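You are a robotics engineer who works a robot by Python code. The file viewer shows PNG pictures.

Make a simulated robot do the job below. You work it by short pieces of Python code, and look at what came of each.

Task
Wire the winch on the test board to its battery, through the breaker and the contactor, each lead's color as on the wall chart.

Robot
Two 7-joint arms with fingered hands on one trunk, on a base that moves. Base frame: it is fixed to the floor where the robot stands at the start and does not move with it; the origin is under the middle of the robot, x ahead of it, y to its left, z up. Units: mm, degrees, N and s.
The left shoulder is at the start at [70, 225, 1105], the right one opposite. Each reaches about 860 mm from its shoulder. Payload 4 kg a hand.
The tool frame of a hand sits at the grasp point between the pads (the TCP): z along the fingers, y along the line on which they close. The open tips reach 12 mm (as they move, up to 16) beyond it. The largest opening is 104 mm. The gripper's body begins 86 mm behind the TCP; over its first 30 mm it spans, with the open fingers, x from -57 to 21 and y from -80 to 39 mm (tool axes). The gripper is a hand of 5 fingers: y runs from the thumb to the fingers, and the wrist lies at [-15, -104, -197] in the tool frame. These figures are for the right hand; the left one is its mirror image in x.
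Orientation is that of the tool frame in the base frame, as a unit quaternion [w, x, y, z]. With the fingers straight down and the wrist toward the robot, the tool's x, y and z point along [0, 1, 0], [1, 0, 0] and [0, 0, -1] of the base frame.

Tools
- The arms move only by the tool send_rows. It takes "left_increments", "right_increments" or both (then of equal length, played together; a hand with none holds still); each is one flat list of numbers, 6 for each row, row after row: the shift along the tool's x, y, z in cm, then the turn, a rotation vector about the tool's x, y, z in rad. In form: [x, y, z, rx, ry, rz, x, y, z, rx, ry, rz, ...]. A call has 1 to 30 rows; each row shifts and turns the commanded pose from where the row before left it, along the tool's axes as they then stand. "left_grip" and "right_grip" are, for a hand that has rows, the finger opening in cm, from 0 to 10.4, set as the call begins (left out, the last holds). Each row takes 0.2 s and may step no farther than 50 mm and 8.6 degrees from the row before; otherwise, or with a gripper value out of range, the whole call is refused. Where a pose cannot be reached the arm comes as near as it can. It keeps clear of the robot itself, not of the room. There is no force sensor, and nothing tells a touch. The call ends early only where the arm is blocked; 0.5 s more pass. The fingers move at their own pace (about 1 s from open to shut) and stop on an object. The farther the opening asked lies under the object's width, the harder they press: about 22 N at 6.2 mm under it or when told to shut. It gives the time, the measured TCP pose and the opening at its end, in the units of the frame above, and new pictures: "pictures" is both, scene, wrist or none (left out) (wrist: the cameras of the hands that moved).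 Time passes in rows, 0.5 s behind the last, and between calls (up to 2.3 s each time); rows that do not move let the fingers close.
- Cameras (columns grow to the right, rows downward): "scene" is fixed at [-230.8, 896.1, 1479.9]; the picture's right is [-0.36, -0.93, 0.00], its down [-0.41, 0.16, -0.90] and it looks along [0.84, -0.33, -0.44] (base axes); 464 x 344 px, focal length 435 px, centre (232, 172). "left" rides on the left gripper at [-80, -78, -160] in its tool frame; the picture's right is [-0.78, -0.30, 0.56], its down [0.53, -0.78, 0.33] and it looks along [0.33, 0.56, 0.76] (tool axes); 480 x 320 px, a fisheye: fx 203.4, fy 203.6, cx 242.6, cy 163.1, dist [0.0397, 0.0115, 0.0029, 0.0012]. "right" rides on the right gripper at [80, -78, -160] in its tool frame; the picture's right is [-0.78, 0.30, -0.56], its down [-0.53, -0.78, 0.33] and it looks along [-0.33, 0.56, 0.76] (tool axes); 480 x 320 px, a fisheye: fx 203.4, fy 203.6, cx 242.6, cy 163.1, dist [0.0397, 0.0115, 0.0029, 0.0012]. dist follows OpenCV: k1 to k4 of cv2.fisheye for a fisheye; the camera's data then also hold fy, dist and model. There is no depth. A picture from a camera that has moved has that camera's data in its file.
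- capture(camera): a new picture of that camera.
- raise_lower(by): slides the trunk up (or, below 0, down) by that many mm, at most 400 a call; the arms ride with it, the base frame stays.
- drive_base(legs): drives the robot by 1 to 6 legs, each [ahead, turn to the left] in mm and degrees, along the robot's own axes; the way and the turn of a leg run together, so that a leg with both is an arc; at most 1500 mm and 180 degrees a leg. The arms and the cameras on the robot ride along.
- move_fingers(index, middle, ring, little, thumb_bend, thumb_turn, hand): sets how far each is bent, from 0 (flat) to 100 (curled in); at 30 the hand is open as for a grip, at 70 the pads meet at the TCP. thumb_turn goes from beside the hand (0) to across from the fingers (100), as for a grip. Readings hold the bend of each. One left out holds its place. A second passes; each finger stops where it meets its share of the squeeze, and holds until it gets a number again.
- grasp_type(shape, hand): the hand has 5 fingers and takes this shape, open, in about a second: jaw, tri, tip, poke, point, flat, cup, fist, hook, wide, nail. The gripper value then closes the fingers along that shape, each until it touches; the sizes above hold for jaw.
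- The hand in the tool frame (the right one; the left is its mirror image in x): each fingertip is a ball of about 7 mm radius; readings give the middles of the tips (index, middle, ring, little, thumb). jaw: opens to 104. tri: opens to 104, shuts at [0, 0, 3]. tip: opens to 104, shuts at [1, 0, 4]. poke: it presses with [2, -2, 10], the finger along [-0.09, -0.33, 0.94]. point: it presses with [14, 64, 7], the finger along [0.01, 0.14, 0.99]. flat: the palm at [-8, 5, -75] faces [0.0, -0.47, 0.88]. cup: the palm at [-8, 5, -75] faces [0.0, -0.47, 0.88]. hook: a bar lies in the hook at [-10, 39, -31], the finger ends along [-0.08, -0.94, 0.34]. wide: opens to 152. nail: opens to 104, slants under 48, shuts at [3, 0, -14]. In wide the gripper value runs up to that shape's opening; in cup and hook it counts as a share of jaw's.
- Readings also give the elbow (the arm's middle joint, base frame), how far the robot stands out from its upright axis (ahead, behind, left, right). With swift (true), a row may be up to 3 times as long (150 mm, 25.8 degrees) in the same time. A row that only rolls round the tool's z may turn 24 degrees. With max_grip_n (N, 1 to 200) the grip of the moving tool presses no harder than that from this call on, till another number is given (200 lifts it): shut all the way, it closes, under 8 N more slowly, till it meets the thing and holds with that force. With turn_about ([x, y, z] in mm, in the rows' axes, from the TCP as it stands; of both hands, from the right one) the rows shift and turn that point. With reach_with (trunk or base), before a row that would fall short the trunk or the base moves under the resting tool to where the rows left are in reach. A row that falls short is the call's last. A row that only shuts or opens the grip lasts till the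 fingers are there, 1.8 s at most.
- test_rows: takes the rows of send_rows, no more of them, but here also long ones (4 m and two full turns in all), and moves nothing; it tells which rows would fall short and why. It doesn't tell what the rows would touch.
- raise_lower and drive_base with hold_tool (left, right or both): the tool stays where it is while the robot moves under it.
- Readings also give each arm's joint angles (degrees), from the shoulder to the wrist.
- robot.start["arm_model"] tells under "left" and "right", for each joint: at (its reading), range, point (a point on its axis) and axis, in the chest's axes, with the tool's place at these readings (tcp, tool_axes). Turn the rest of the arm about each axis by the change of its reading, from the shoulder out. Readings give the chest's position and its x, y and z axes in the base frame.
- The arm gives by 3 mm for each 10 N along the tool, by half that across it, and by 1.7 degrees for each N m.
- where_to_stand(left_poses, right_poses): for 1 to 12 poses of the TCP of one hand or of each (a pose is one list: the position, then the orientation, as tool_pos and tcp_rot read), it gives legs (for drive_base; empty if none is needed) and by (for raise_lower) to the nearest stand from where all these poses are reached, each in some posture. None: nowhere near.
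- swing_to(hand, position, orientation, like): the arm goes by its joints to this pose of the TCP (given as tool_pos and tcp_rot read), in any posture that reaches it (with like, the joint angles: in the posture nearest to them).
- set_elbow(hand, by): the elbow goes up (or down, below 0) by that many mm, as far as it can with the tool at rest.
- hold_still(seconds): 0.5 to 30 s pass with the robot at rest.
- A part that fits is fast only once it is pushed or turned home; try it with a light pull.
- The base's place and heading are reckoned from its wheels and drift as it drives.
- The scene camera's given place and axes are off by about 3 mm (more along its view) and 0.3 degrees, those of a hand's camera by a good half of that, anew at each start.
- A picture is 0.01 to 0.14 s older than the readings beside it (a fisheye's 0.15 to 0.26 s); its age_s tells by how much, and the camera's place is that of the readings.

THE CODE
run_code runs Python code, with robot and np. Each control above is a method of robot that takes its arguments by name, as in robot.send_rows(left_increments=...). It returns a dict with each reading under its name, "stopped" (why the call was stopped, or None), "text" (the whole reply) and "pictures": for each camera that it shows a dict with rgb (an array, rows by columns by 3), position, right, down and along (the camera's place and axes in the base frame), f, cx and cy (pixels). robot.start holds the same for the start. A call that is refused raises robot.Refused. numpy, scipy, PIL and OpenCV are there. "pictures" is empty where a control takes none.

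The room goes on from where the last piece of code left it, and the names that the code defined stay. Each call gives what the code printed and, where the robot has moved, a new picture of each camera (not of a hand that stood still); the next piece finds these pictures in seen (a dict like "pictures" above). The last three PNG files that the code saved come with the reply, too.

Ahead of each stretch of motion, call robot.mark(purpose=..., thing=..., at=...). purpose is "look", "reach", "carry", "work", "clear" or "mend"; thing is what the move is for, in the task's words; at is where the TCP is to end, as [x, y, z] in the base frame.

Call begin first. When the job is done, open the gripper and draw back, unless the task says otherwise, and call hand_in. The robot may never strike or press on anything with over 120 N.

Request:
begin()

```text
The code runs in /workdir/runs/start0.
t: 0.0
left_tool_pos: [321.6, 448.2, 1158.4]
left_tcp_rot: [0.0, 0.707, 0.708, -0.001]
left_opening: 103.8
left_shape: jaw
left_bend: [30.0, 30.0, 30.0, 30.0, 30.0, 97.0]
left_fingertips: [[-5.6, 58.1, 3.0], [11.0, 59.6, 3.7], [28.0, 60.0, -0.5], [43.2, 57.0, -19.1], [-0.6, -58.6, 1.6]]
left_joint angles: [58.3, 117.6, -19.8, 115.7, 114.8, -82.5, 14.2]
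left_elbow: [-44.2, 520.5, 1197.6]
right_tool_pos: [435.7, 68.7, 1168.1]
right_tcp_rot: [0.001, 0.707, 0.707, 0.0]
right_opening: 103.8
right_shape: jaw
right_bend: [30.0, 30.0, 30.0, 30.0, 30.0, 97.0]
right_fingertips: [[6.7, 58.3, 2.9], [-10.4, 59.2, 3.7], [-28.4, 59.0, -0.4], [-43.3, 57.1, -18.6], [-0.3, -58.7, 2.0]]
right_joint angles: [121.0, 6.6, -74.5, 95.0, -94.8, 105.2, -93.1]
right_elbow: [347.4, -243.9, 1279.8]
trunk travel left (down, up): [-600.0, 340.0]
robot x, y, heading: [-0.6, 1.0, -0.1]
stands out: [512.0, 270.0, 594.0, 308.0]
chest position: [0.2, 0.5, 1105.5]
chest axes: [[1.0, 0.0, -0.0001], [0.0, 1.0, -0.0002], [0.0001, 0.0002, 1.0]]
at 0 s; pictures: scene, right, left
```

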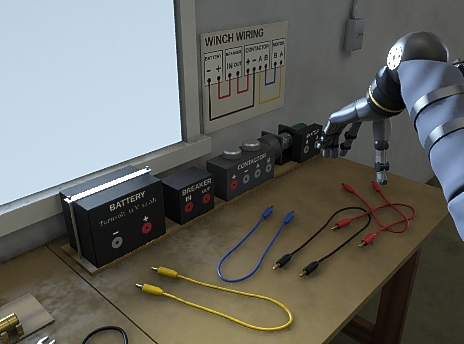

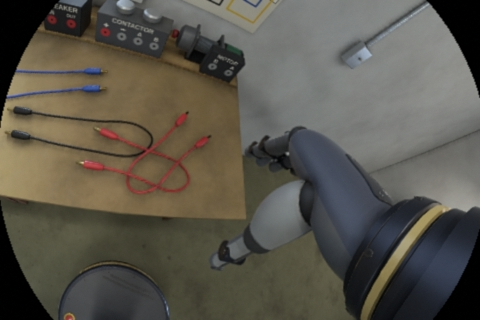

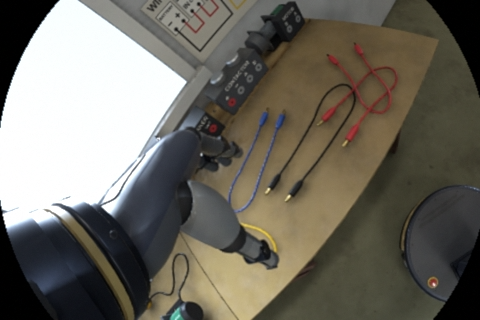

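```python
import numpy as np, cv2
from PIL import Image
st=robot.start
print(st.keys())
for k,v in st['pictures'].items():
    print(k,{a:(b if a!='rgb' else b.shape) for a,b in v.items()})
print(st['arm_model'])
def up(p,box,s,name):
    im=Image.fromarray(p['rgb']).crop(box); im=im.resize((im.width*s,im.height*s),Image.BICUBIC); im.save(name)
P=st['pictures']
up(P['scene'],(190,10,300,140),8,'chart.png')
up(P['scene'],(0,100,464,344),3,'sc.png')
up(P['right'],(0,0,260,230),4,'r.png')
```

```text
dict_keys(['stopped', 'text', 't', 'left_tool_pos', 'left_tcp_rot', 'left_opening', 'left_shape', 'left_bend', 'left_fingertips', 'left_joint angles', 'left_elbow', 'right_tool_pos', 'right_tcp_rot', 'right_opening', 'right_shape', 'right_bend', 'right_fingertips', 'right_joint angles', 'right_elbow', 'trunk travel left (down, up)', 'robot x, y, heading', 'stands out', 'chest position', 'chest axes', 'pictures', 'arm_model'])
scene {'position': array([-230.8,  896.1, 1479.9]), 'right': array([-0.3645, -0.9312,  0.    ]), 'down': array([-0.4085,  0.1599, -0.8986]), 'along': array([ 0.8368, -0.3276, -0.4387]), 'f': 435.1, 'cx': 232.0, 'cy': 172.0, 'age_s': 0.086, 'rgb': (344, 464, 3)}
right {'position': array([ 359. ,  147.9, 1327.1]), 'right': array([ 0.2948, -0.7768,  0.5564]), 'down': array([-0.778 , -0.5332, -0.3323]), 'along': array([ 0.5548, -0.3349, -0.7616]), 'f': 203.4, 'cx': 242.6, 'cy': 163.1, 'fy': 203.6, 'dist': array([0.0397, 0.0115, 0.0029, 0.0012]), 'model': 'fisheye', 'age_s': 0.23, 'rgb': (320, 480, 3)}
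left {'position': array([ 241.6,  367.6, 1318.2]), 'right': array([-0.2964, -0.7759, -0.5569]), 'down': array([-0.7766,  0.5352, -0.3324]), 'along': array([ 0.5559,  0.3339, -0.7612]), 'f': 203.4, 'cx': 242.6, 'cy': 163.1, 'fy': 203.6, 'dist': array([0.0397, 0.0115, 0.0029, 0.0012]), 'model': 'fisheye', 'age_s': 0.21, 'rgb': (320, 480, 3)}
{'left': {'at': [58.34, 117.62, -19.76, 115.71, 114.83, -82.51, 14.19], 'range': [[-66.0, 170.0], [-23.0, 147.0], [-147.0, 147.0], [2.0, 144.0], [-164.0, 164.0], [-115.0, 115.0], [-172.0, 172.0]], 'point': [[69.9, 154.8, 0.1], [69.9, 224.8, 0.1], [30.8, 312.5, 24.2], [-45.4, 520.3, 93.4], [37.9, 513.5, 150.4], [216.3, 462.2, 250.4], [249.4, 462.2, 206.5]], 'axis': [[0.0, -1.0, -0.0002], [0.5248, -0.0002, 0.8512], [0.3947, -0.886, -0.2435], [0.5323, 0.4365, -0.7254], [-0.846, 0.2433, -0.4744], [-0.1958, -0.9694, -0.148], [-0.602, -0.0004, 0.7985]], 'slides': [False, False, False, False, False, False, False], 'tcp': [320.7, 447.3, 53.2], 'tool_axes': [[0.0, 1.0, 0.0005], [1.0, 0.0, 0.0002], [0.0002, 0.0005, -1.0]]}, 'right': {'at': [121.04, 6.64, -74.54, 94.98, -94.79, 105.16, -93.08], 'range': [[-66.0, 170.0], [-23.0, 147.0], [-147.0, 147.0], [2.0, 144.0], [-164.0, 164.0], [-115.0, 115.0], [-172.0, 172.0]], 'point': [[69.9, -155.2, 0.0], [69.9, -225.2, 0.0], [154.1, -236.7, 50.7], [349.8, -244.3, 174.8], [355.3, -149.3, 209.4], [330.9, 53.8, 260.1], [364.0, 53.9, 216.1]], 'axis': [[0.0, -1.0, -0.0002], [0.5158, 0.0002, -0.8567], [0.851, -0.1157, 0.5123], [-0.5235, -0.2649, 0.8098], [-0.1157, 0.9637, 0.2405], [-0.7974, 0.0542, -0.6009], [0.6018, 0.0001, -0.7986]], 'slides': [False, False, False, False, False, False, False], 'tcp': [435.3, 68.9, 62.8], 'tool_axes': [[0.0003, 1.0, 0.0003], [1.0, -0.0003, 0.0], [0.0, 0.0003, -1.0]]}}
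at 0 s; pictures: chart.png, sc.png, r.png
```

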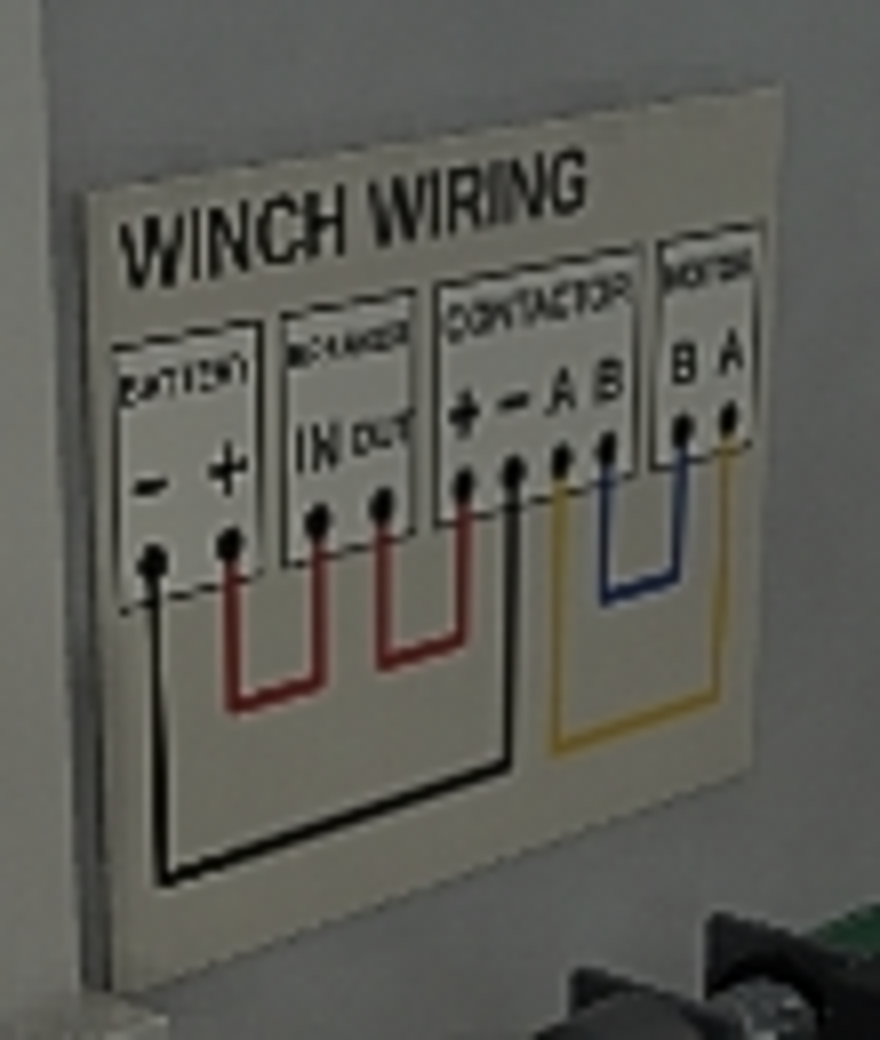

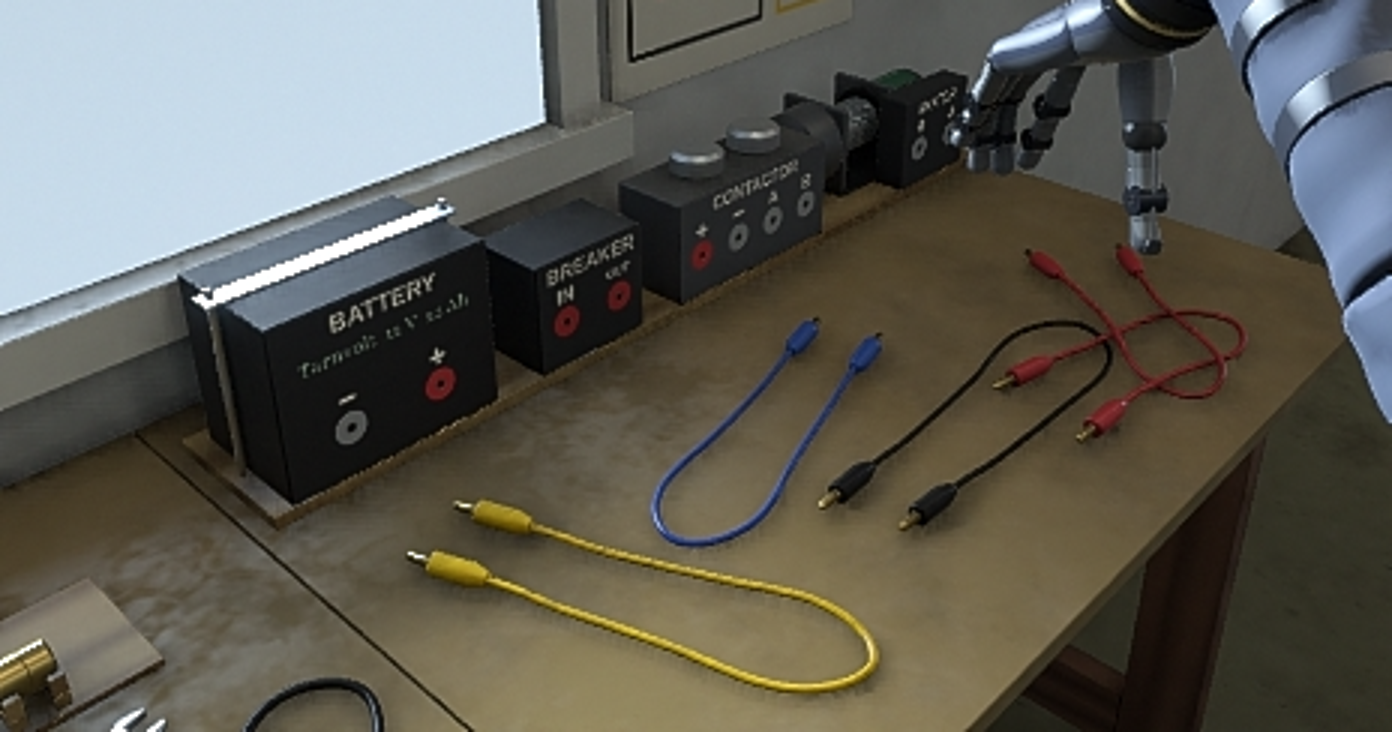

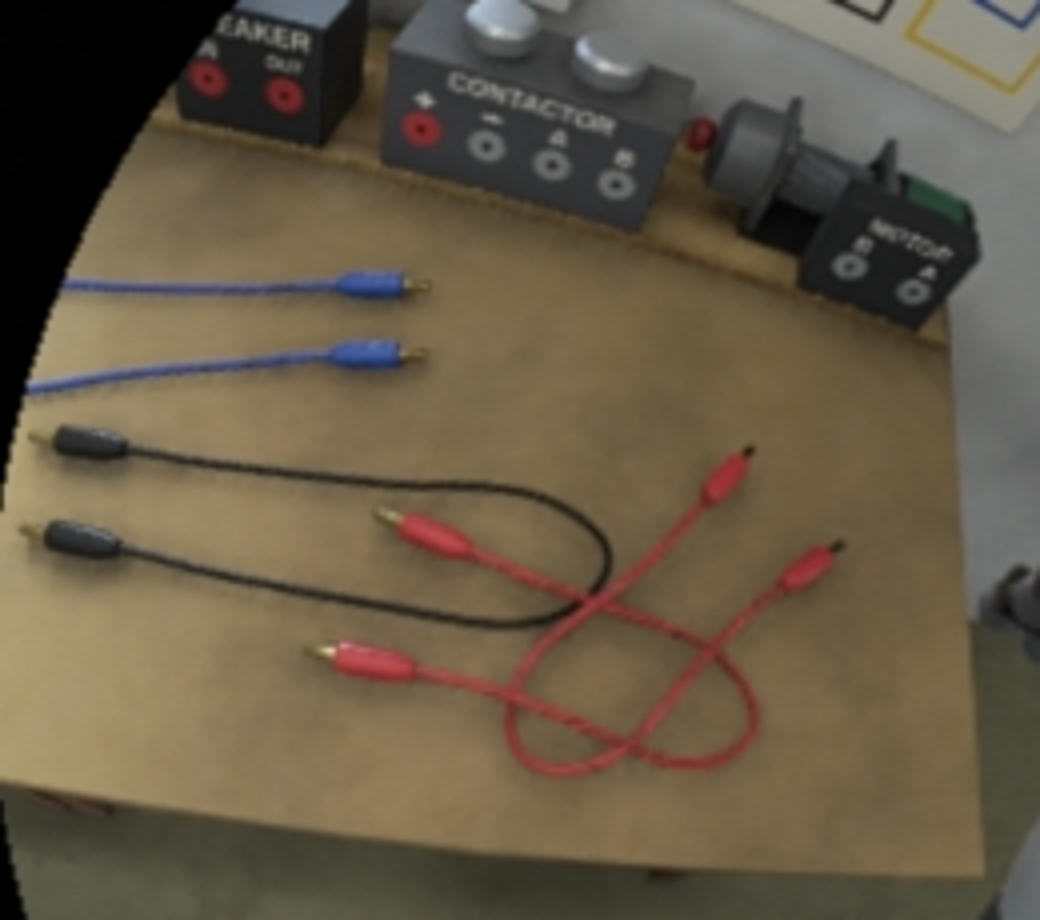

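```python
from scipy.spatial.transform import Rotation as Rot
from scipy.optimize import least_squares
from PIL import ImageDraw
def camR(p): return np.array([p['right'],p['down'],p['along']],float)
def proj(p,X):
    X=np.atleast_2d(np.array(X,float)); c=(X-p['position'])@camR(p).T
    if p.get('model')=='fisheye':
        r=np.hypot(c[:,0],c[:,1]); th=np.arctan2(r,c[:,2]); k=p['dist']
        td=th*(1+k[0]*th**2+k[1]*th**4+k[2]*th**6+k[3]*th**8)
        s=td/np.maximum(r,1e-9)
        uv=np.c_[p['f']*c[:,0]*s+p['cx'],p['fy']*c[:,1]*s+p['cy']]
    else:
        uv=np.c_[p['f']*c[:,0]/c[:,2]+p['cx'],p['f']*c[:,1]/c[:,2]+p['cy']]
    return uv if len(uv)>1 else uv[0]
def ray(p,uv):
    u,v=uv
    if p.get('model')=='fisheye':
        a=(u-p['cx'])/p['f']; b=(v-p['cy'])/p['fy']; td=np.hypot(a,b); k=p['dist']; th=td
        for i in range(30):
            th=th-(th*(1+k[0]*th**2+k[1]*th**4+k[2]*th**6+k[3]*th**8)-td)/(1+3*k[0]*th**2+5*k[1]*th**4+7*k[2]*th**6+9*k[3]*th**8)
        d=np.array([a/max(td,1e-9)*np.sin(th),b/max(td,1e-9)*np.sin(th),np.cos(th)])
    else:
        d=np.array([(u-p['cx'])/p['f'],(v-p['cy'])/p['f'],1]); d/=np.linalg.norm(d)
    d=d@camR(p); return np.array(p['position'],float),d/np.linalg.norm(d)
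def tri(obs):
    A=np.zeros((3,3));b=np.zeros(3)
    for p,uv in obs:
        o,d=ray(p,uv); M=np.eye(3)-np.outer(d,d); A+=M;b+=M@o
    X0=np.linalg.solve(A,b)
    r=least_squares(lambda X:np.concatenate([proj(p,X)-np.array(uv) for p,uv in obs]),X0)
    return r.x,r.fun
def onplane(p,uv,ax,val):
    o,d=ray(p,uv); return o+d*(val-o[ax])/d[ax]
def zoom(p,box,s,name,marks=None,grid=10):
    # box in px; ticks labelled in source pixel-centre coordinates
    x0,y0,x1,y1=[int(b) for b in box]
    im=Image.fromarray(p['rgb']).crop((x0,y0,x1,y1)); im=im.resize((im.width*s,im.height*s),Image.BICUBIC)
    d=ImageDraw.Draw(im)
    if grid:
        for x in range(-(-x0//grid)*grid,x1,grid):
            X=(x-x0+.5)*s; d.line([X,0,X,6],fill='yellow'); d.text((X+2,6),str(x),fill='yellow')
        for y in range(-(-y0//grid)*grid,y1,grid):
            Y=(y-y0+.5)*s; d.line([0,Y,6,Y],fill='yellow'); d.text((8,Y-5),str(y),fill='yellow')
    if marks is not None:
        for u,v in np.atleast_2d(marks):
            X=(u-x0+.5)*s;Y=(v-y0+.5)*s
            d.line([X-4,Y,X+4,Y],fill='cyan'); d.line([X,Y-4,X,Y+4],fill='cyan')
    im.save(name)
P0=P
zoom(P['left'],(180,0,420,220),5,'a.png')
zoom(P['right'],(30,0,250,100),6,'b.png')
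zoom(P['scene'],(100,115,330,260),6,'c.png')
```

```text
at 0 s; pictures: a.png, b.png, c.png
```

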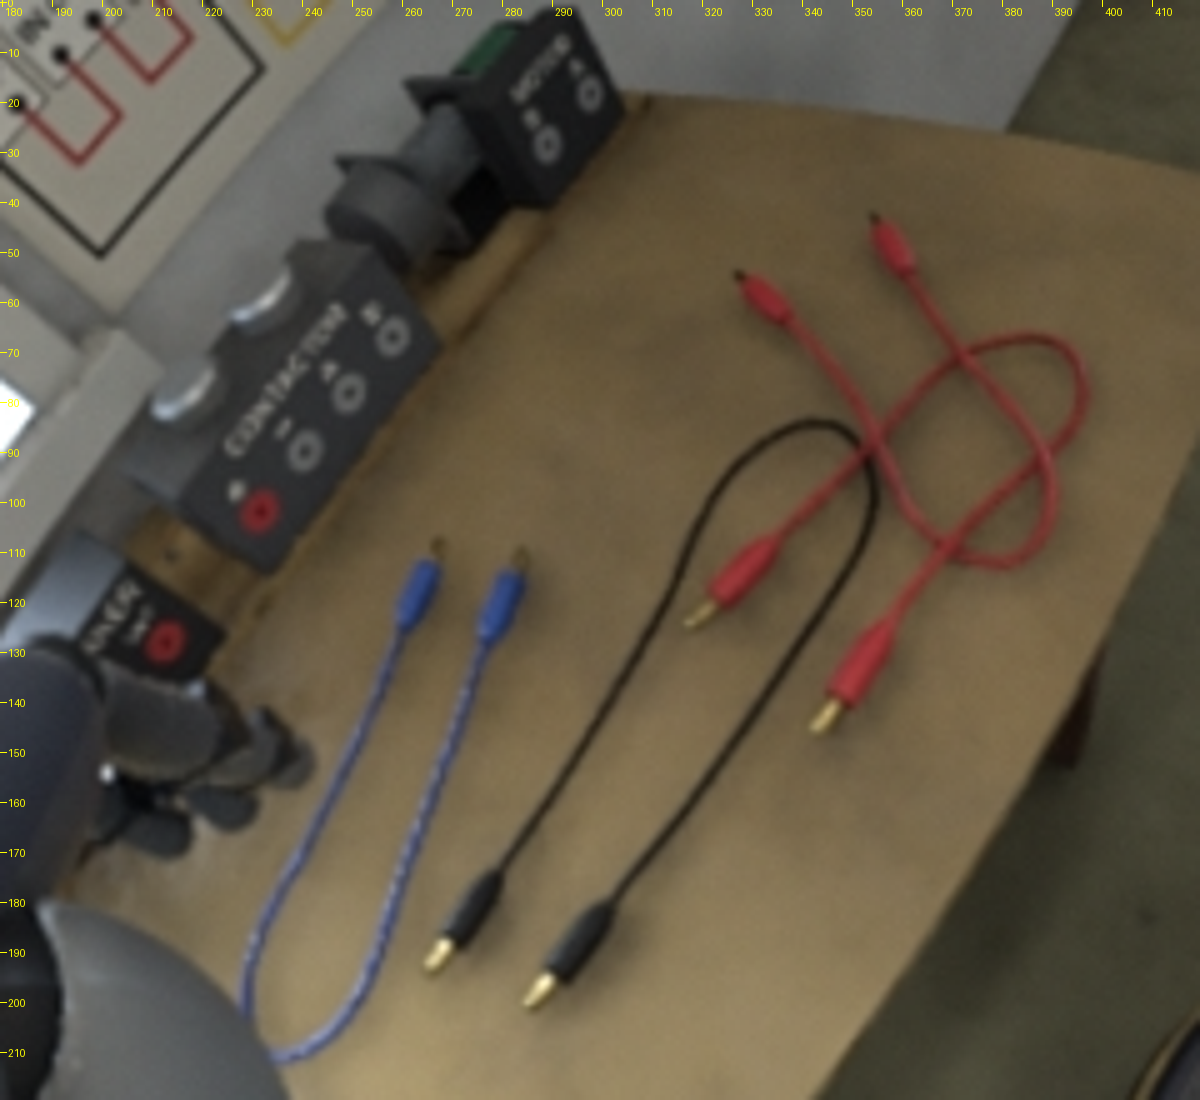

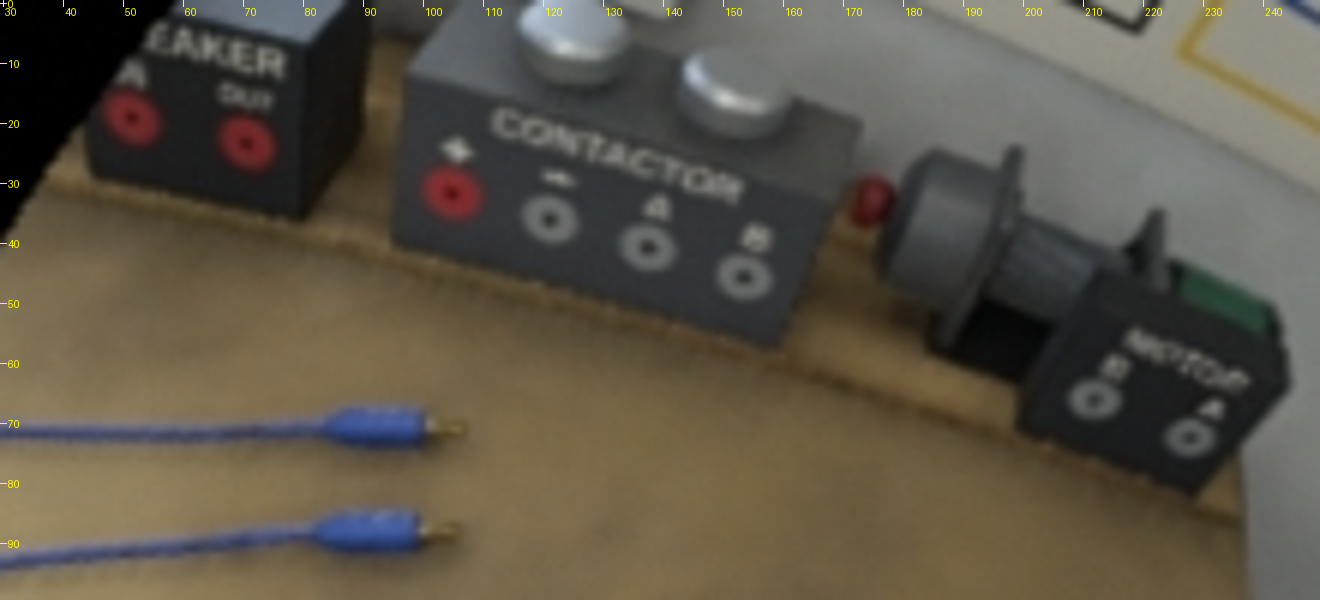

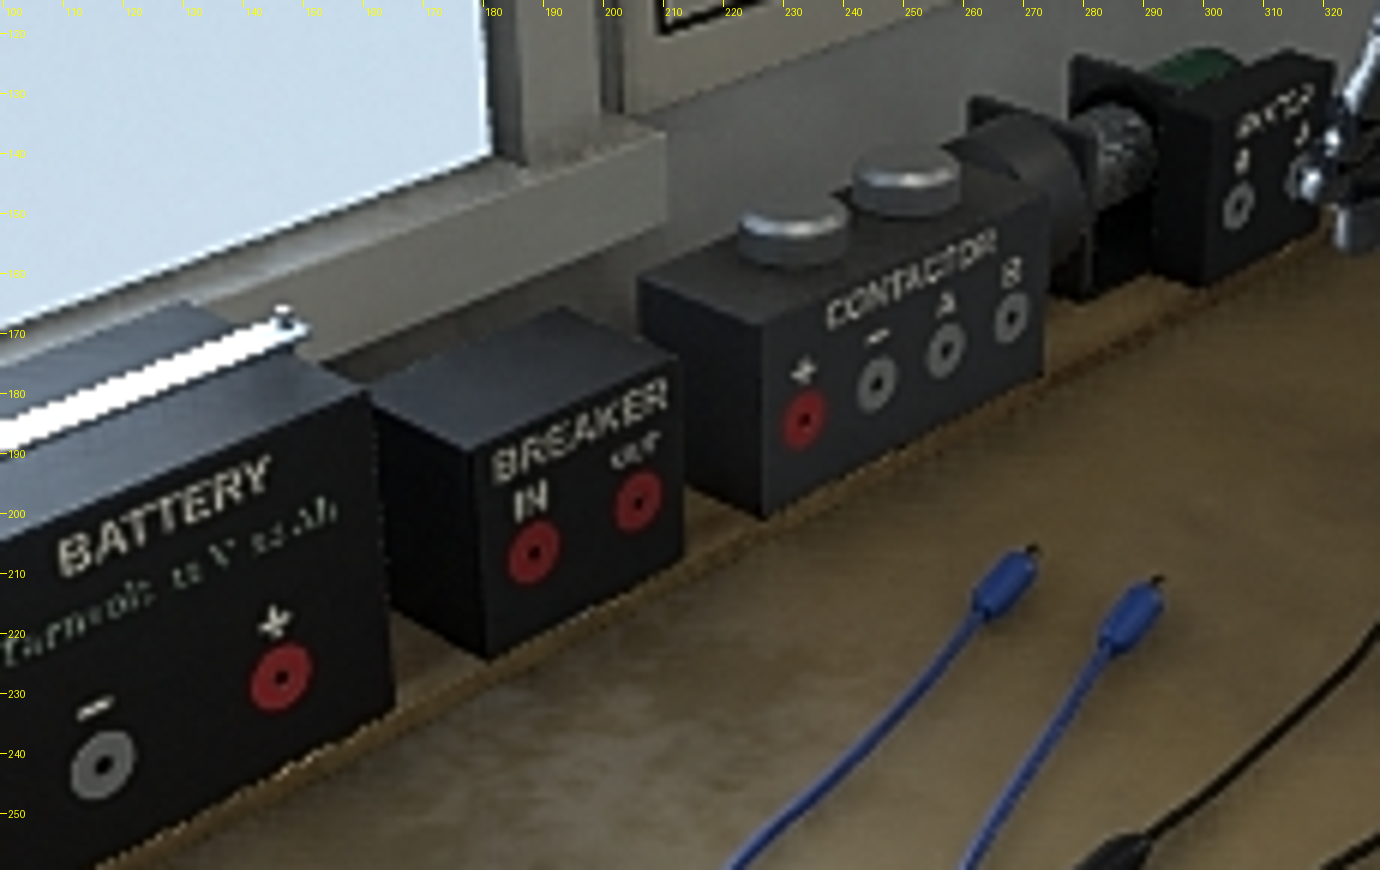

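```python
def Z(x0,y0,s): return lambda X,Y:(x0+X/s-.5,y0+Y/s-.5)
L=Z(180,0,5);R_=Z(30,0,6);S=Z(100,115,6); R4=Z(0,0,4); S3=Z(0,100,3)
sock_obs={
'bat-':{'scene':S(103,765)},
'bat+':{'scene':S(281,678)},
'in':{'scene':S(534,552),'right':R_(131,118)},
'out':{'scene':S(638,502),'right':R_(247,143),'left':L(165,641)},
'c+':{'scene':S(804,420),'right':R_(452,192),'left':L(260,511)},
'c-':{'scene':S(877,384),'right':R_(550,219),'left':L(305,451)},
'cA':{'scene':S(945,350),'right':R_(648,247),'left':L(349,393)},
'cB':{'scene':S(1011,317),'right':R_(744,277),'left':L(393,336)},
'mB':{'scene':S(1238,208),'right':R_(1094,400),'left':L(546,144)},
'mA':{'right':R_(1189,438),'left':L(590,93)},
}
for k,o in sock_obs.items():
    if len(o)>1:
        X,r=tri([(P[c],uv) for c,uv in o.items()]); print(k,X.round(1),r.round(1))
tips={
'blue1':{'scene':S(1035,548),'right':R_(466,429),'left':L(439,539)},
'blue2':{'scene':S(1160,579),'right':R_(461,530),'left':L(523,548)},
'blk1':{'scene':S3(820,507),'right':R4(29,436),'left':L(428,971)},
'blk2':{'scene':S3(900,528),'right':R4(21,530),'left':L(528,1006)},
'redA1':{'scene':S3(994,386),'right':R4(375,513),'left':L(686,627)},
'redA2':{'scene':S3(1078,440),'right':R4(307,651),'left':L(814,730)},
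'redB1':{'scene':S3(1026,251),'right':R4(752,448),'left':L(736,273)},
'redB2':{'scene':S3(1118,244),'right':R4(843,543),'left':L(872,214)},
}
for k,o in tips.items():
    X,r=tri([(P[c],uv) for c,uv in o.items()]); print(k,X.round(1),r.round(1))
```

```text
in [696.8 650.5 914.9] [ 0.4  0.8  0.2 -0.9]
out [721.6 596.8 915.2] [ 0.1  0.7 -0.2 -1.   0.6 -0.4]
c+ [765.2 501.5 915.8] [ 0.1  0.8 -0.2 -0.8  0.3 -0.6]
c- [785.6 456.  916. ] [ 0.1  0.9 -0.2 -0.8  0.3 -0.7]
cA [806.9 410.8 915.9] [ 0.1  1.  -0.2 -0.8  0.3 -0.7]
cB [827.  365.2 916.6] [ 0.3  1.1 -0.1 -0.9  0.1 -0.6]
mB [907.6 189.3 916.9] [ 0.1  0.9 -0.  -0.8  0.3 -0.6]
mA [937.5 134.  911.3] [ 0.  -0.1  0.1  0.1]
blue1 [691.3 417.1 869.6] [-0.   0.8 -0.4 -0.9  0.7 -0.8]
blue2 [644.3 378.1 871. ] [-0.   0.7 -0.5 -0.6  0.6 -0.9]
blk1 [448.9 533.8 869.8] [ 0.   0.4 -0.4 -0.8  0.8 -0.3]
blk2 [405.8 491.9 870.4] [-0.2  0.6 -0.8 -0.9  1.2 -0.7]
redA1 [536.4 329.2 870.1] [-0.2  1.  -0.9 -1.   1.2 -1.3]
redA2 [448.9 308.6 869.1] [-0.3  0.8 -0.8 -0.8  1.2 -1. ]
redB1 [732.1 163.8 870.8] [ 0.2  1.1 -0.4 -0.7  0.3 -1.1]
redB2 [704.9  73.5 874.6] [ 0.1  1.1 -0.5 -0.5  0.2 -1.4]
at 0 s; pictures: none, as the robot has not moved
```

```python
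zoom(P['scene'],(125,250,205,305),14,'a.png',grid=5)
zoom(P['right'],(65,115,135,180),14,'b.png',grid=5)
zoom(P['left'],(0,0,480,320),3,'c.png',grid=20)
print(robot.start['text'][:100])
```

```text
t: 0.0
left_tool_pos: [321.6, 448.2, 1158.4]
left_tcp_rot: [0.0, 0.707, 0.708, -0.001]
left_opening:
at 0 s; pictures: a.png, b.png, c.png
```

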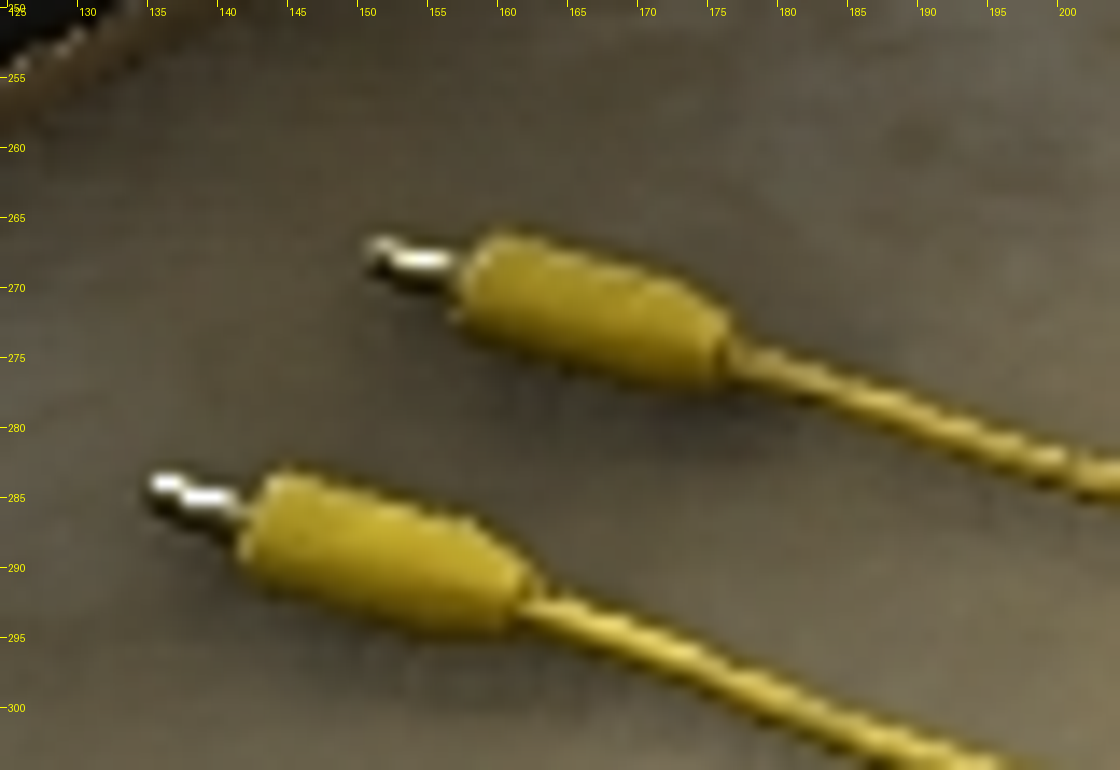

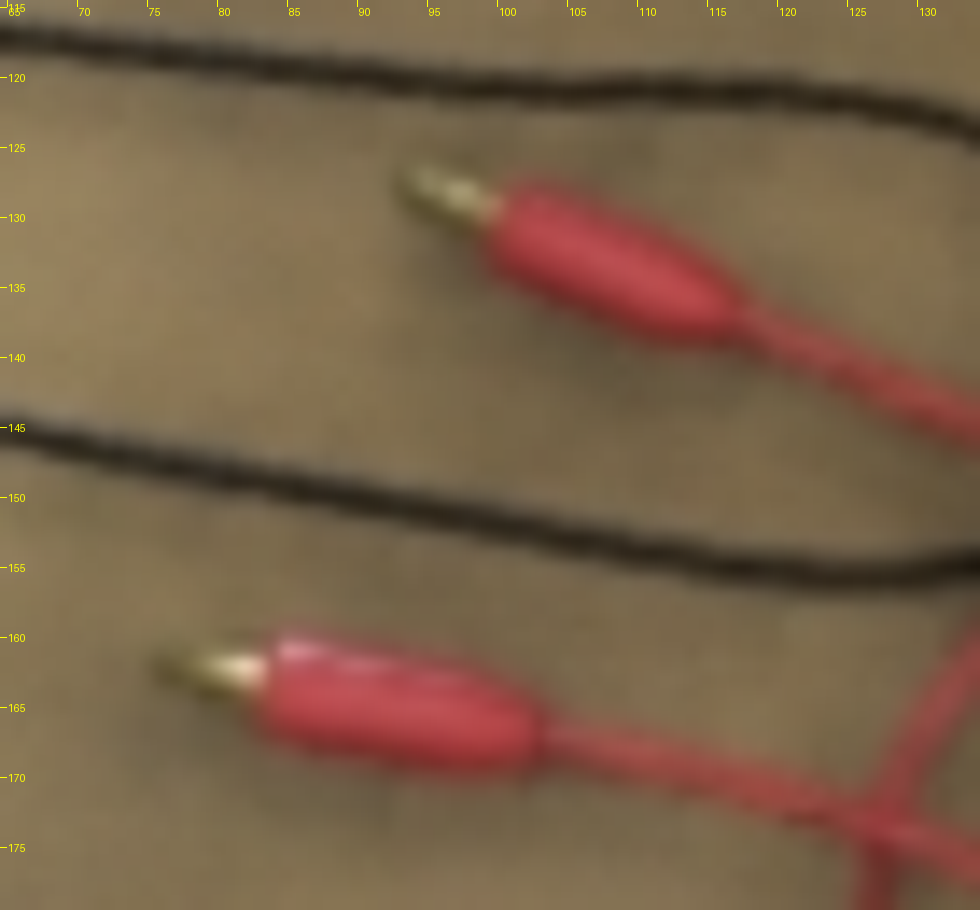

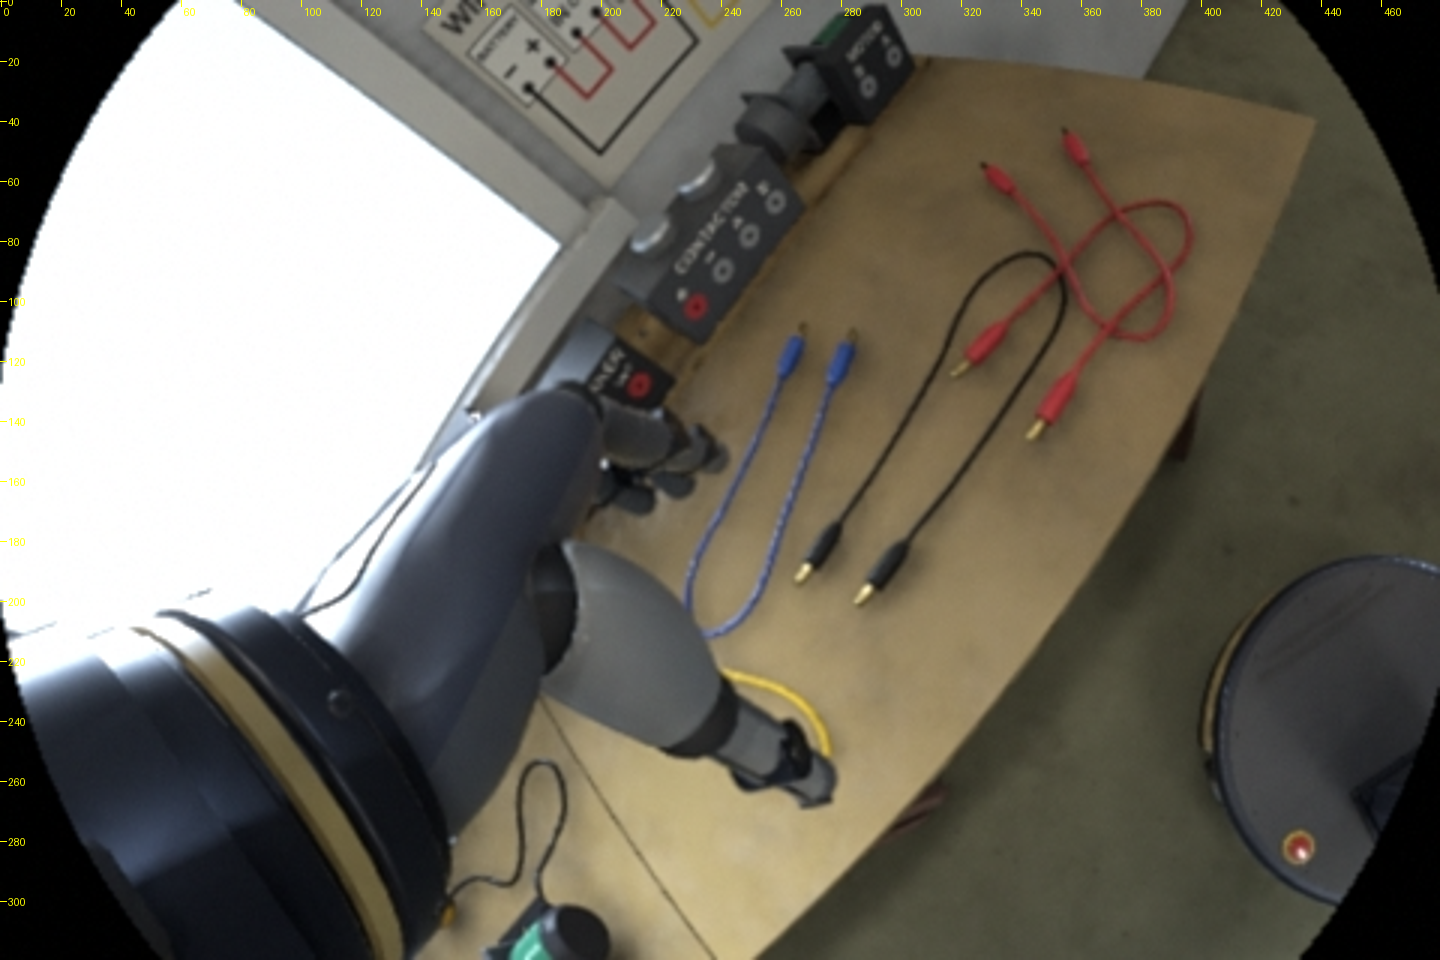

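```python
ang=np.degrees(np.arctan2(907.6-696.8,650.5-189.3)); print(ang)
a=np.radians(ang); N=np.array([np.cos(a),np.sin(a),0]); T=np.array([-np.sin(a),np.cos(a),0]); UP=np.array([0,0,1.])
BM=np.array([N,T,UP])
def tob(X): return np.array(X)@BM.T
def fromb(X): return np.array(X,float)@BM
def ortho(p,z,ur,vr,res,name=None,grid=50,marks=None):
    us=np.arange(ur[1],ur[0],-res); vs=np.arange(vr[1],vr[0],-res)
    V,U=np.meshgrid(vs,us); X=fromb(np.c_[U.ravel(),V.ravel(),np.full(U.size,z)])
    uv=proj(p,X).astype(np.float32)
    im=cv2.remap(p['rgb'],uv[:,0].reshape(U.shape),uv[:,1].reshape(U.shape),cv2.INTER_CUBIC)
    im=Image.fromarray(im); d=ImageDraw.Draw(im)
    if grid:
        for v in range(int(-(-vr[0]//grid)*grid),int(vr[1]),grid):
            x=(vr[1]-v)/res; d.line([x,0,x,6],fill='yellow'); d.text((x+2,6),str(v),fill='yellow')
        for u in range(int(-(-ur[0]//grid)*grid),int(ur[1]),grid):
            y=(ur[1]-u)/res; d.line([0,y,6,y],fill='yellow'); d.text((8,y-5),str(u),fill='yellow')
    if marks is not None:
        for m in np.atleast_2d(marks):
            x=(vr[1]-m[1])/res;y=(ur[1]-m[0])/res
            d.line([x-4,y,x+4,y],fill='cyan'); d.line([x,y-4,x,y+4],fill='cyan')
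    if name: im.save(name)
    return im
for k,o in sock_obs.items():
    if len(o)>1: X,r=tri([(P[c],uv) for c,uv in o.items()])
    else:
        oo,d=ray(P['scene'],o['scene']); X=oo+d*(904-oo@N)/(d@N)
    print(k,tob(X).round(1))
ortho(P['scene'],868,(330,1030),(-400,700),0.8,'a.png')
ortho(P['right'],868,(330,1030),(-400,700),0.8,'b.png')
ortho(P['left'],868,(330,1030),(-400,700),0.8,'c.png')
```

```text
24.56364810051559
bat- [904.  513.5 915.6]
bat+ [904.  433.3 916. ]
in [904.2 302.  914.9]
out [904.4 242.8 915.2]
c+ [904.4 138.  915.8]
c- [904.1  88.1 916. ]
cA [904.6  38.2 915.9]
cB [904.  -11.7 916.6]
mB [ 904.2 -205.1  916.9]
mA [ 908.3 -267.8  911.3]
at 0 s; pictures: a.png, b.png, c.png
```

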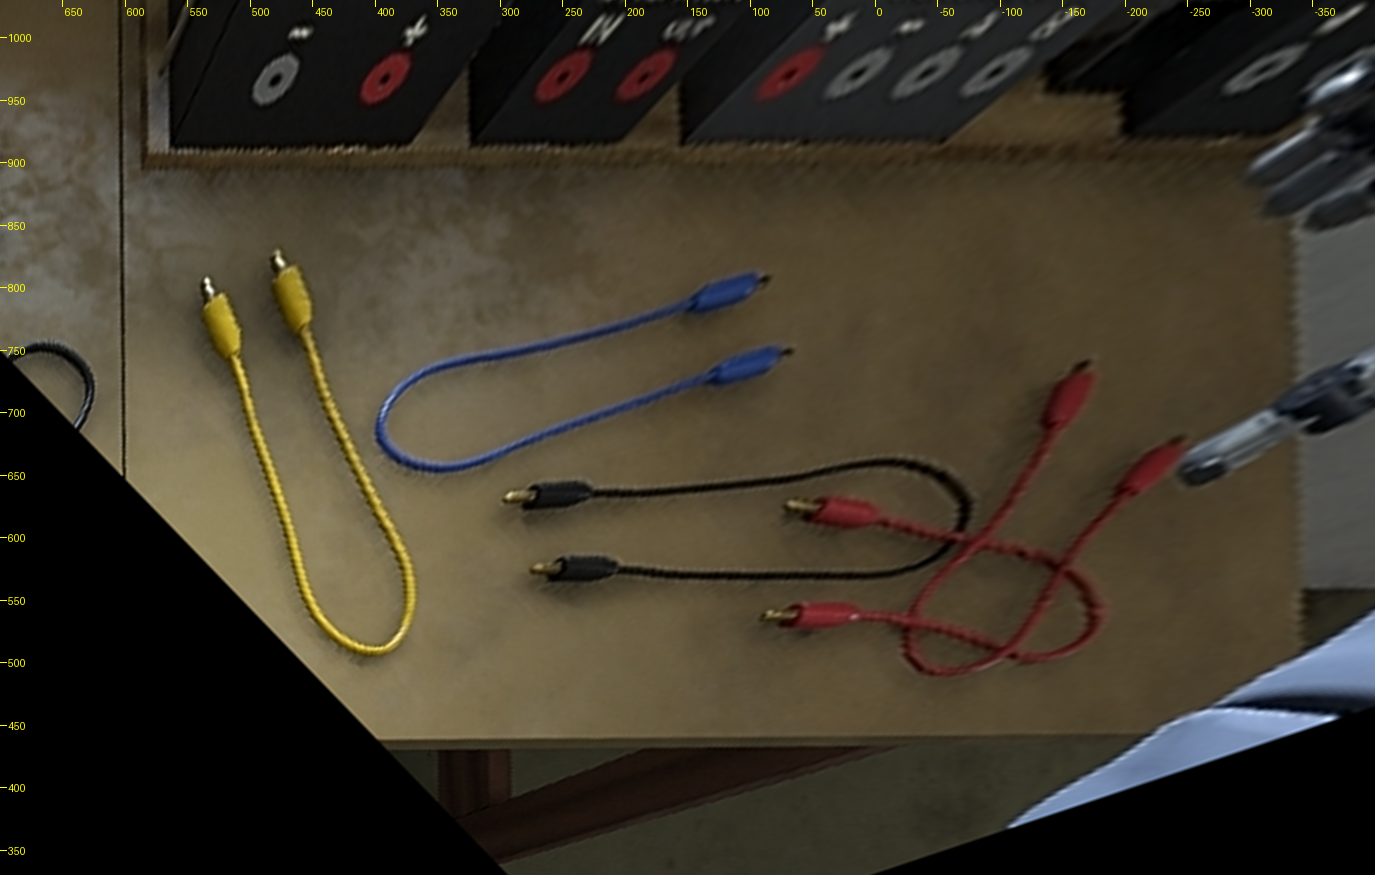

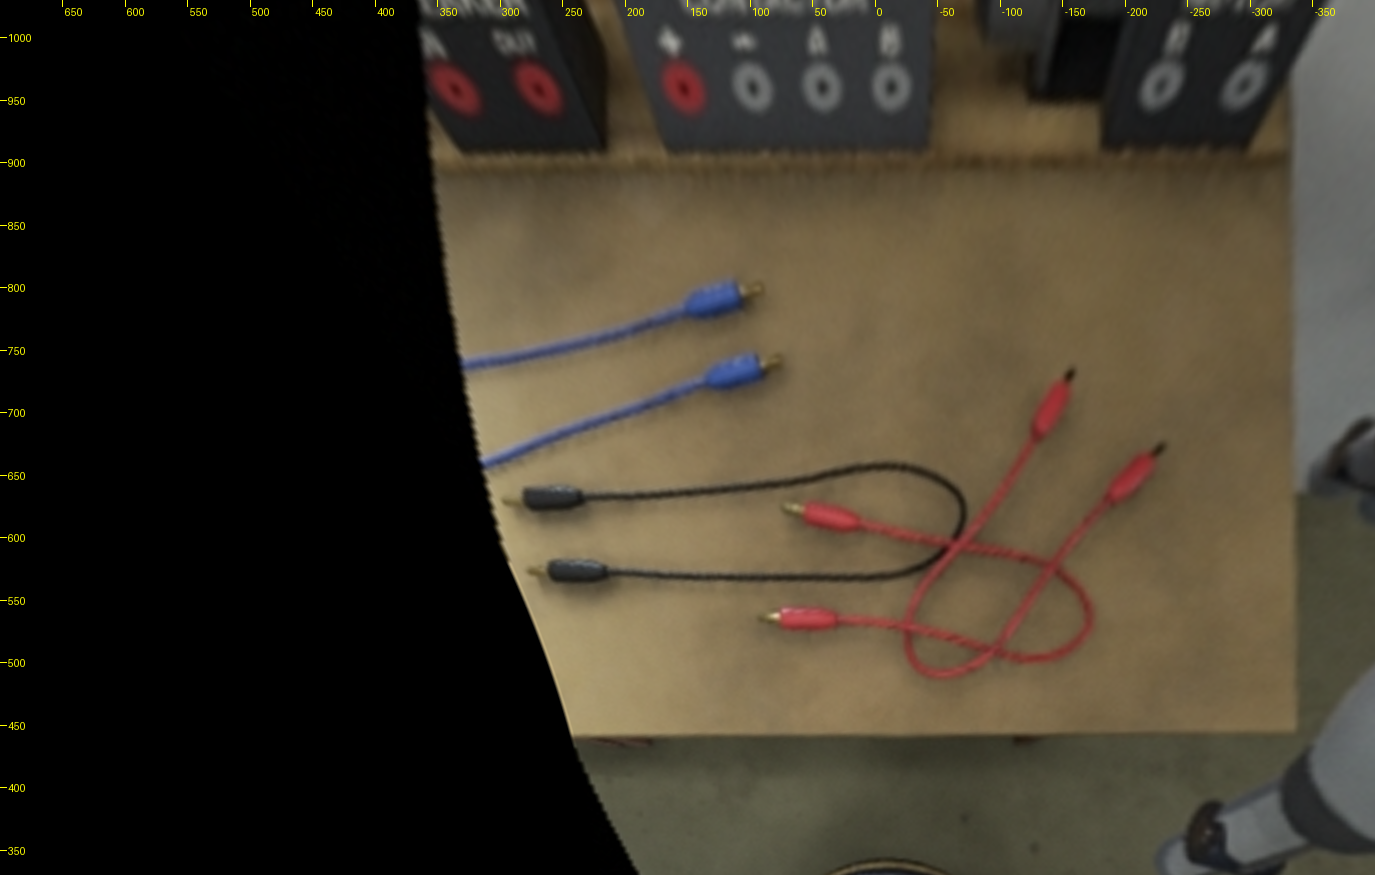

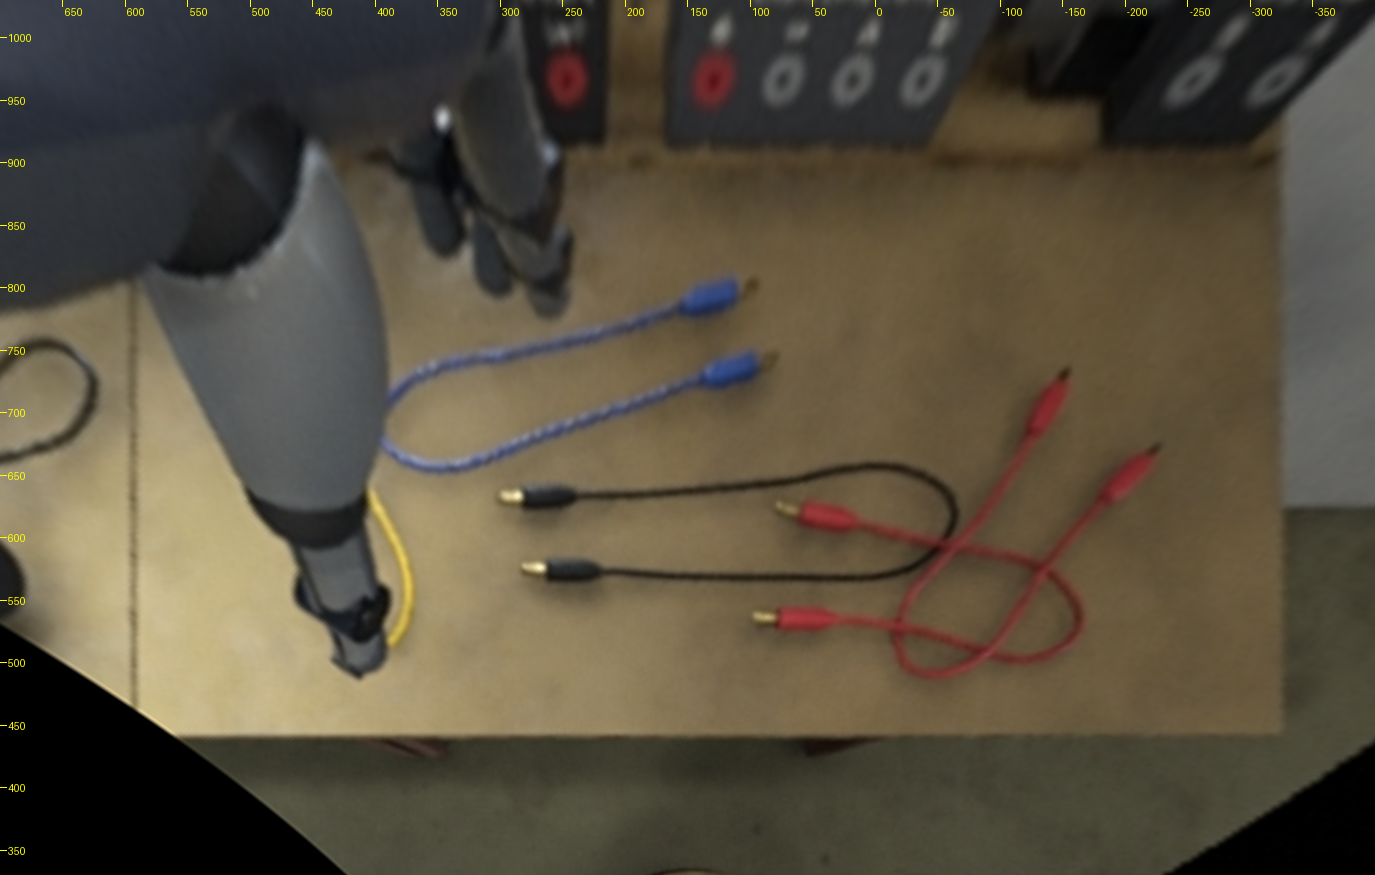

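```python
AM=st['arm_model']
def fk(side,q):
    m=AM[side]; R=np.eye(3); p=np.zeros(3); pts=[]
    for i in range(7):
        ax=np.array(m['axis'][i]); ax=ax/np.linalg.norm(ax); c=np.array(m['point'][i])
        pts.append(R@c+p)
        Ri=Rot.from_rotvec(ax*np.radians(q[i]-m['at'][i])).as_matrix()
        p=p+R@(c-Ri@c); R=R@Ri
    return R@np.array(m['tcp'])+p, R@np.array(m['tool_axes']).T, np.array(pts)
for s in('left','right'):
    p,R,pts=fk(s,AM[s]['at']); print(s,p,np.linalg.norm(pts[3]-pts[1]),np.linalg.norm(pts[5]-pts[3]))
    p,R,pts=fk(s,[0,0,0,0,0,0,0]); print(pts.round(0),p.round(0),R.round(2))
# base circle
L3=Z(0,0,3)
pts=[L3(*x) for x in [(1400,557),(1300,577),(1230,640),(1203,730),(1215,800),(1280,870),(1370,900)]]
for z in (100,150,200,250,300,350):
    print(z,[np.hypot(*onplane(P['left'],u,2,z)[:2]).round() for u in pts], onplane(P['left'],L3(1355,800),2,z).round(),onplane(P['left'],L3(1400,770),2,z).round())
zoom(P['left'],(380,170,480,320),6,'a.png')
zoom(P['right'],(40,240,200,320),6,'b.png')
zoom(P['scene'],(320,220,464,344),6,'c.png')
```

```text
left [320.7 447.3  53.2] 330.6345868175318 310.6630006936777
[[  70.  155.    0.]
 [  70.  225.    0.]
 [  70.  225.  -99.]
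 [  90.  225. -330.]
 [  70.  225. -429.]
 [  70.  225. -640.]
 [  70.  225. -695.]] [  35.  210. -860.] [[ 0.   0.8 -0.6]
 [ 1.   0.   0. ]
 [ 0.  -0.6 -0.8]]
right [435.3  68.9  62.8] 330.5508432904082 310.6395177693914
[[  70. -155.    0.]
 [  70. -225.   -0.]
 [  70. -225.  -99.]
 [  90. -225. -330.]
 [  70. -225. -429.]
 [  70. -225. -640.]
 [  70. -225. -695.]] [  35. -210. -860.] [[-0.   0.8 -0.6]
 [ 1.   0.   0. ]
 [ 0.  -0.6 -0.8]]
100 [np.float64(313.0), np.float64(276.0), np.float64(268.0), np.float64(265.0), np.float64(265.0), np.float64(262.0), np.float64(292.0)] [-110.   50.  100.] [-110.  -43.  100.]
150 [np.float64(295.0), np.float64(271.0), np.float64(272.0), np.float64(272.0), np.float64(270.0), np.float64(259.0), np.float64(277.0)] [-96.  63. 150.] [-95. -26. 150.]
200 [np.float64(277.0), np.float64(267.0), np.float64(277.0), np.float64(279.0), np.float64(275.0), np.float64(257.0), np.float64(262.0)] [-81.  76. 200.] [-81.  -9. 200.]
250 [np.float64(261.0), np.float64(265.0), np.float64(282.0), np.float64(286.0), np.float64(281.0), np.float64(256.0), np.float64(249.0)] [-67.  89. 250.] [-67.   7. 250.]
300 [np.float64(247.0), np.float64(264.0), np.float64(287.0), np.float64(294.0), np.float64(287.0), np.float64(256.0), np.float64(238.0)] [-52. 102. 300.] [-52.  24. 300.]
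350 [np.float64(234.0), np.float64(263.0), np.float64(293.0), np.float64(301.0), np.float64(293.0), np.float64(257.0), np.float64(229.0)] [-38. 115. 350.] [-38.  41. 350.]
at 0 s; pictures: a.png, b.png, c.png
```

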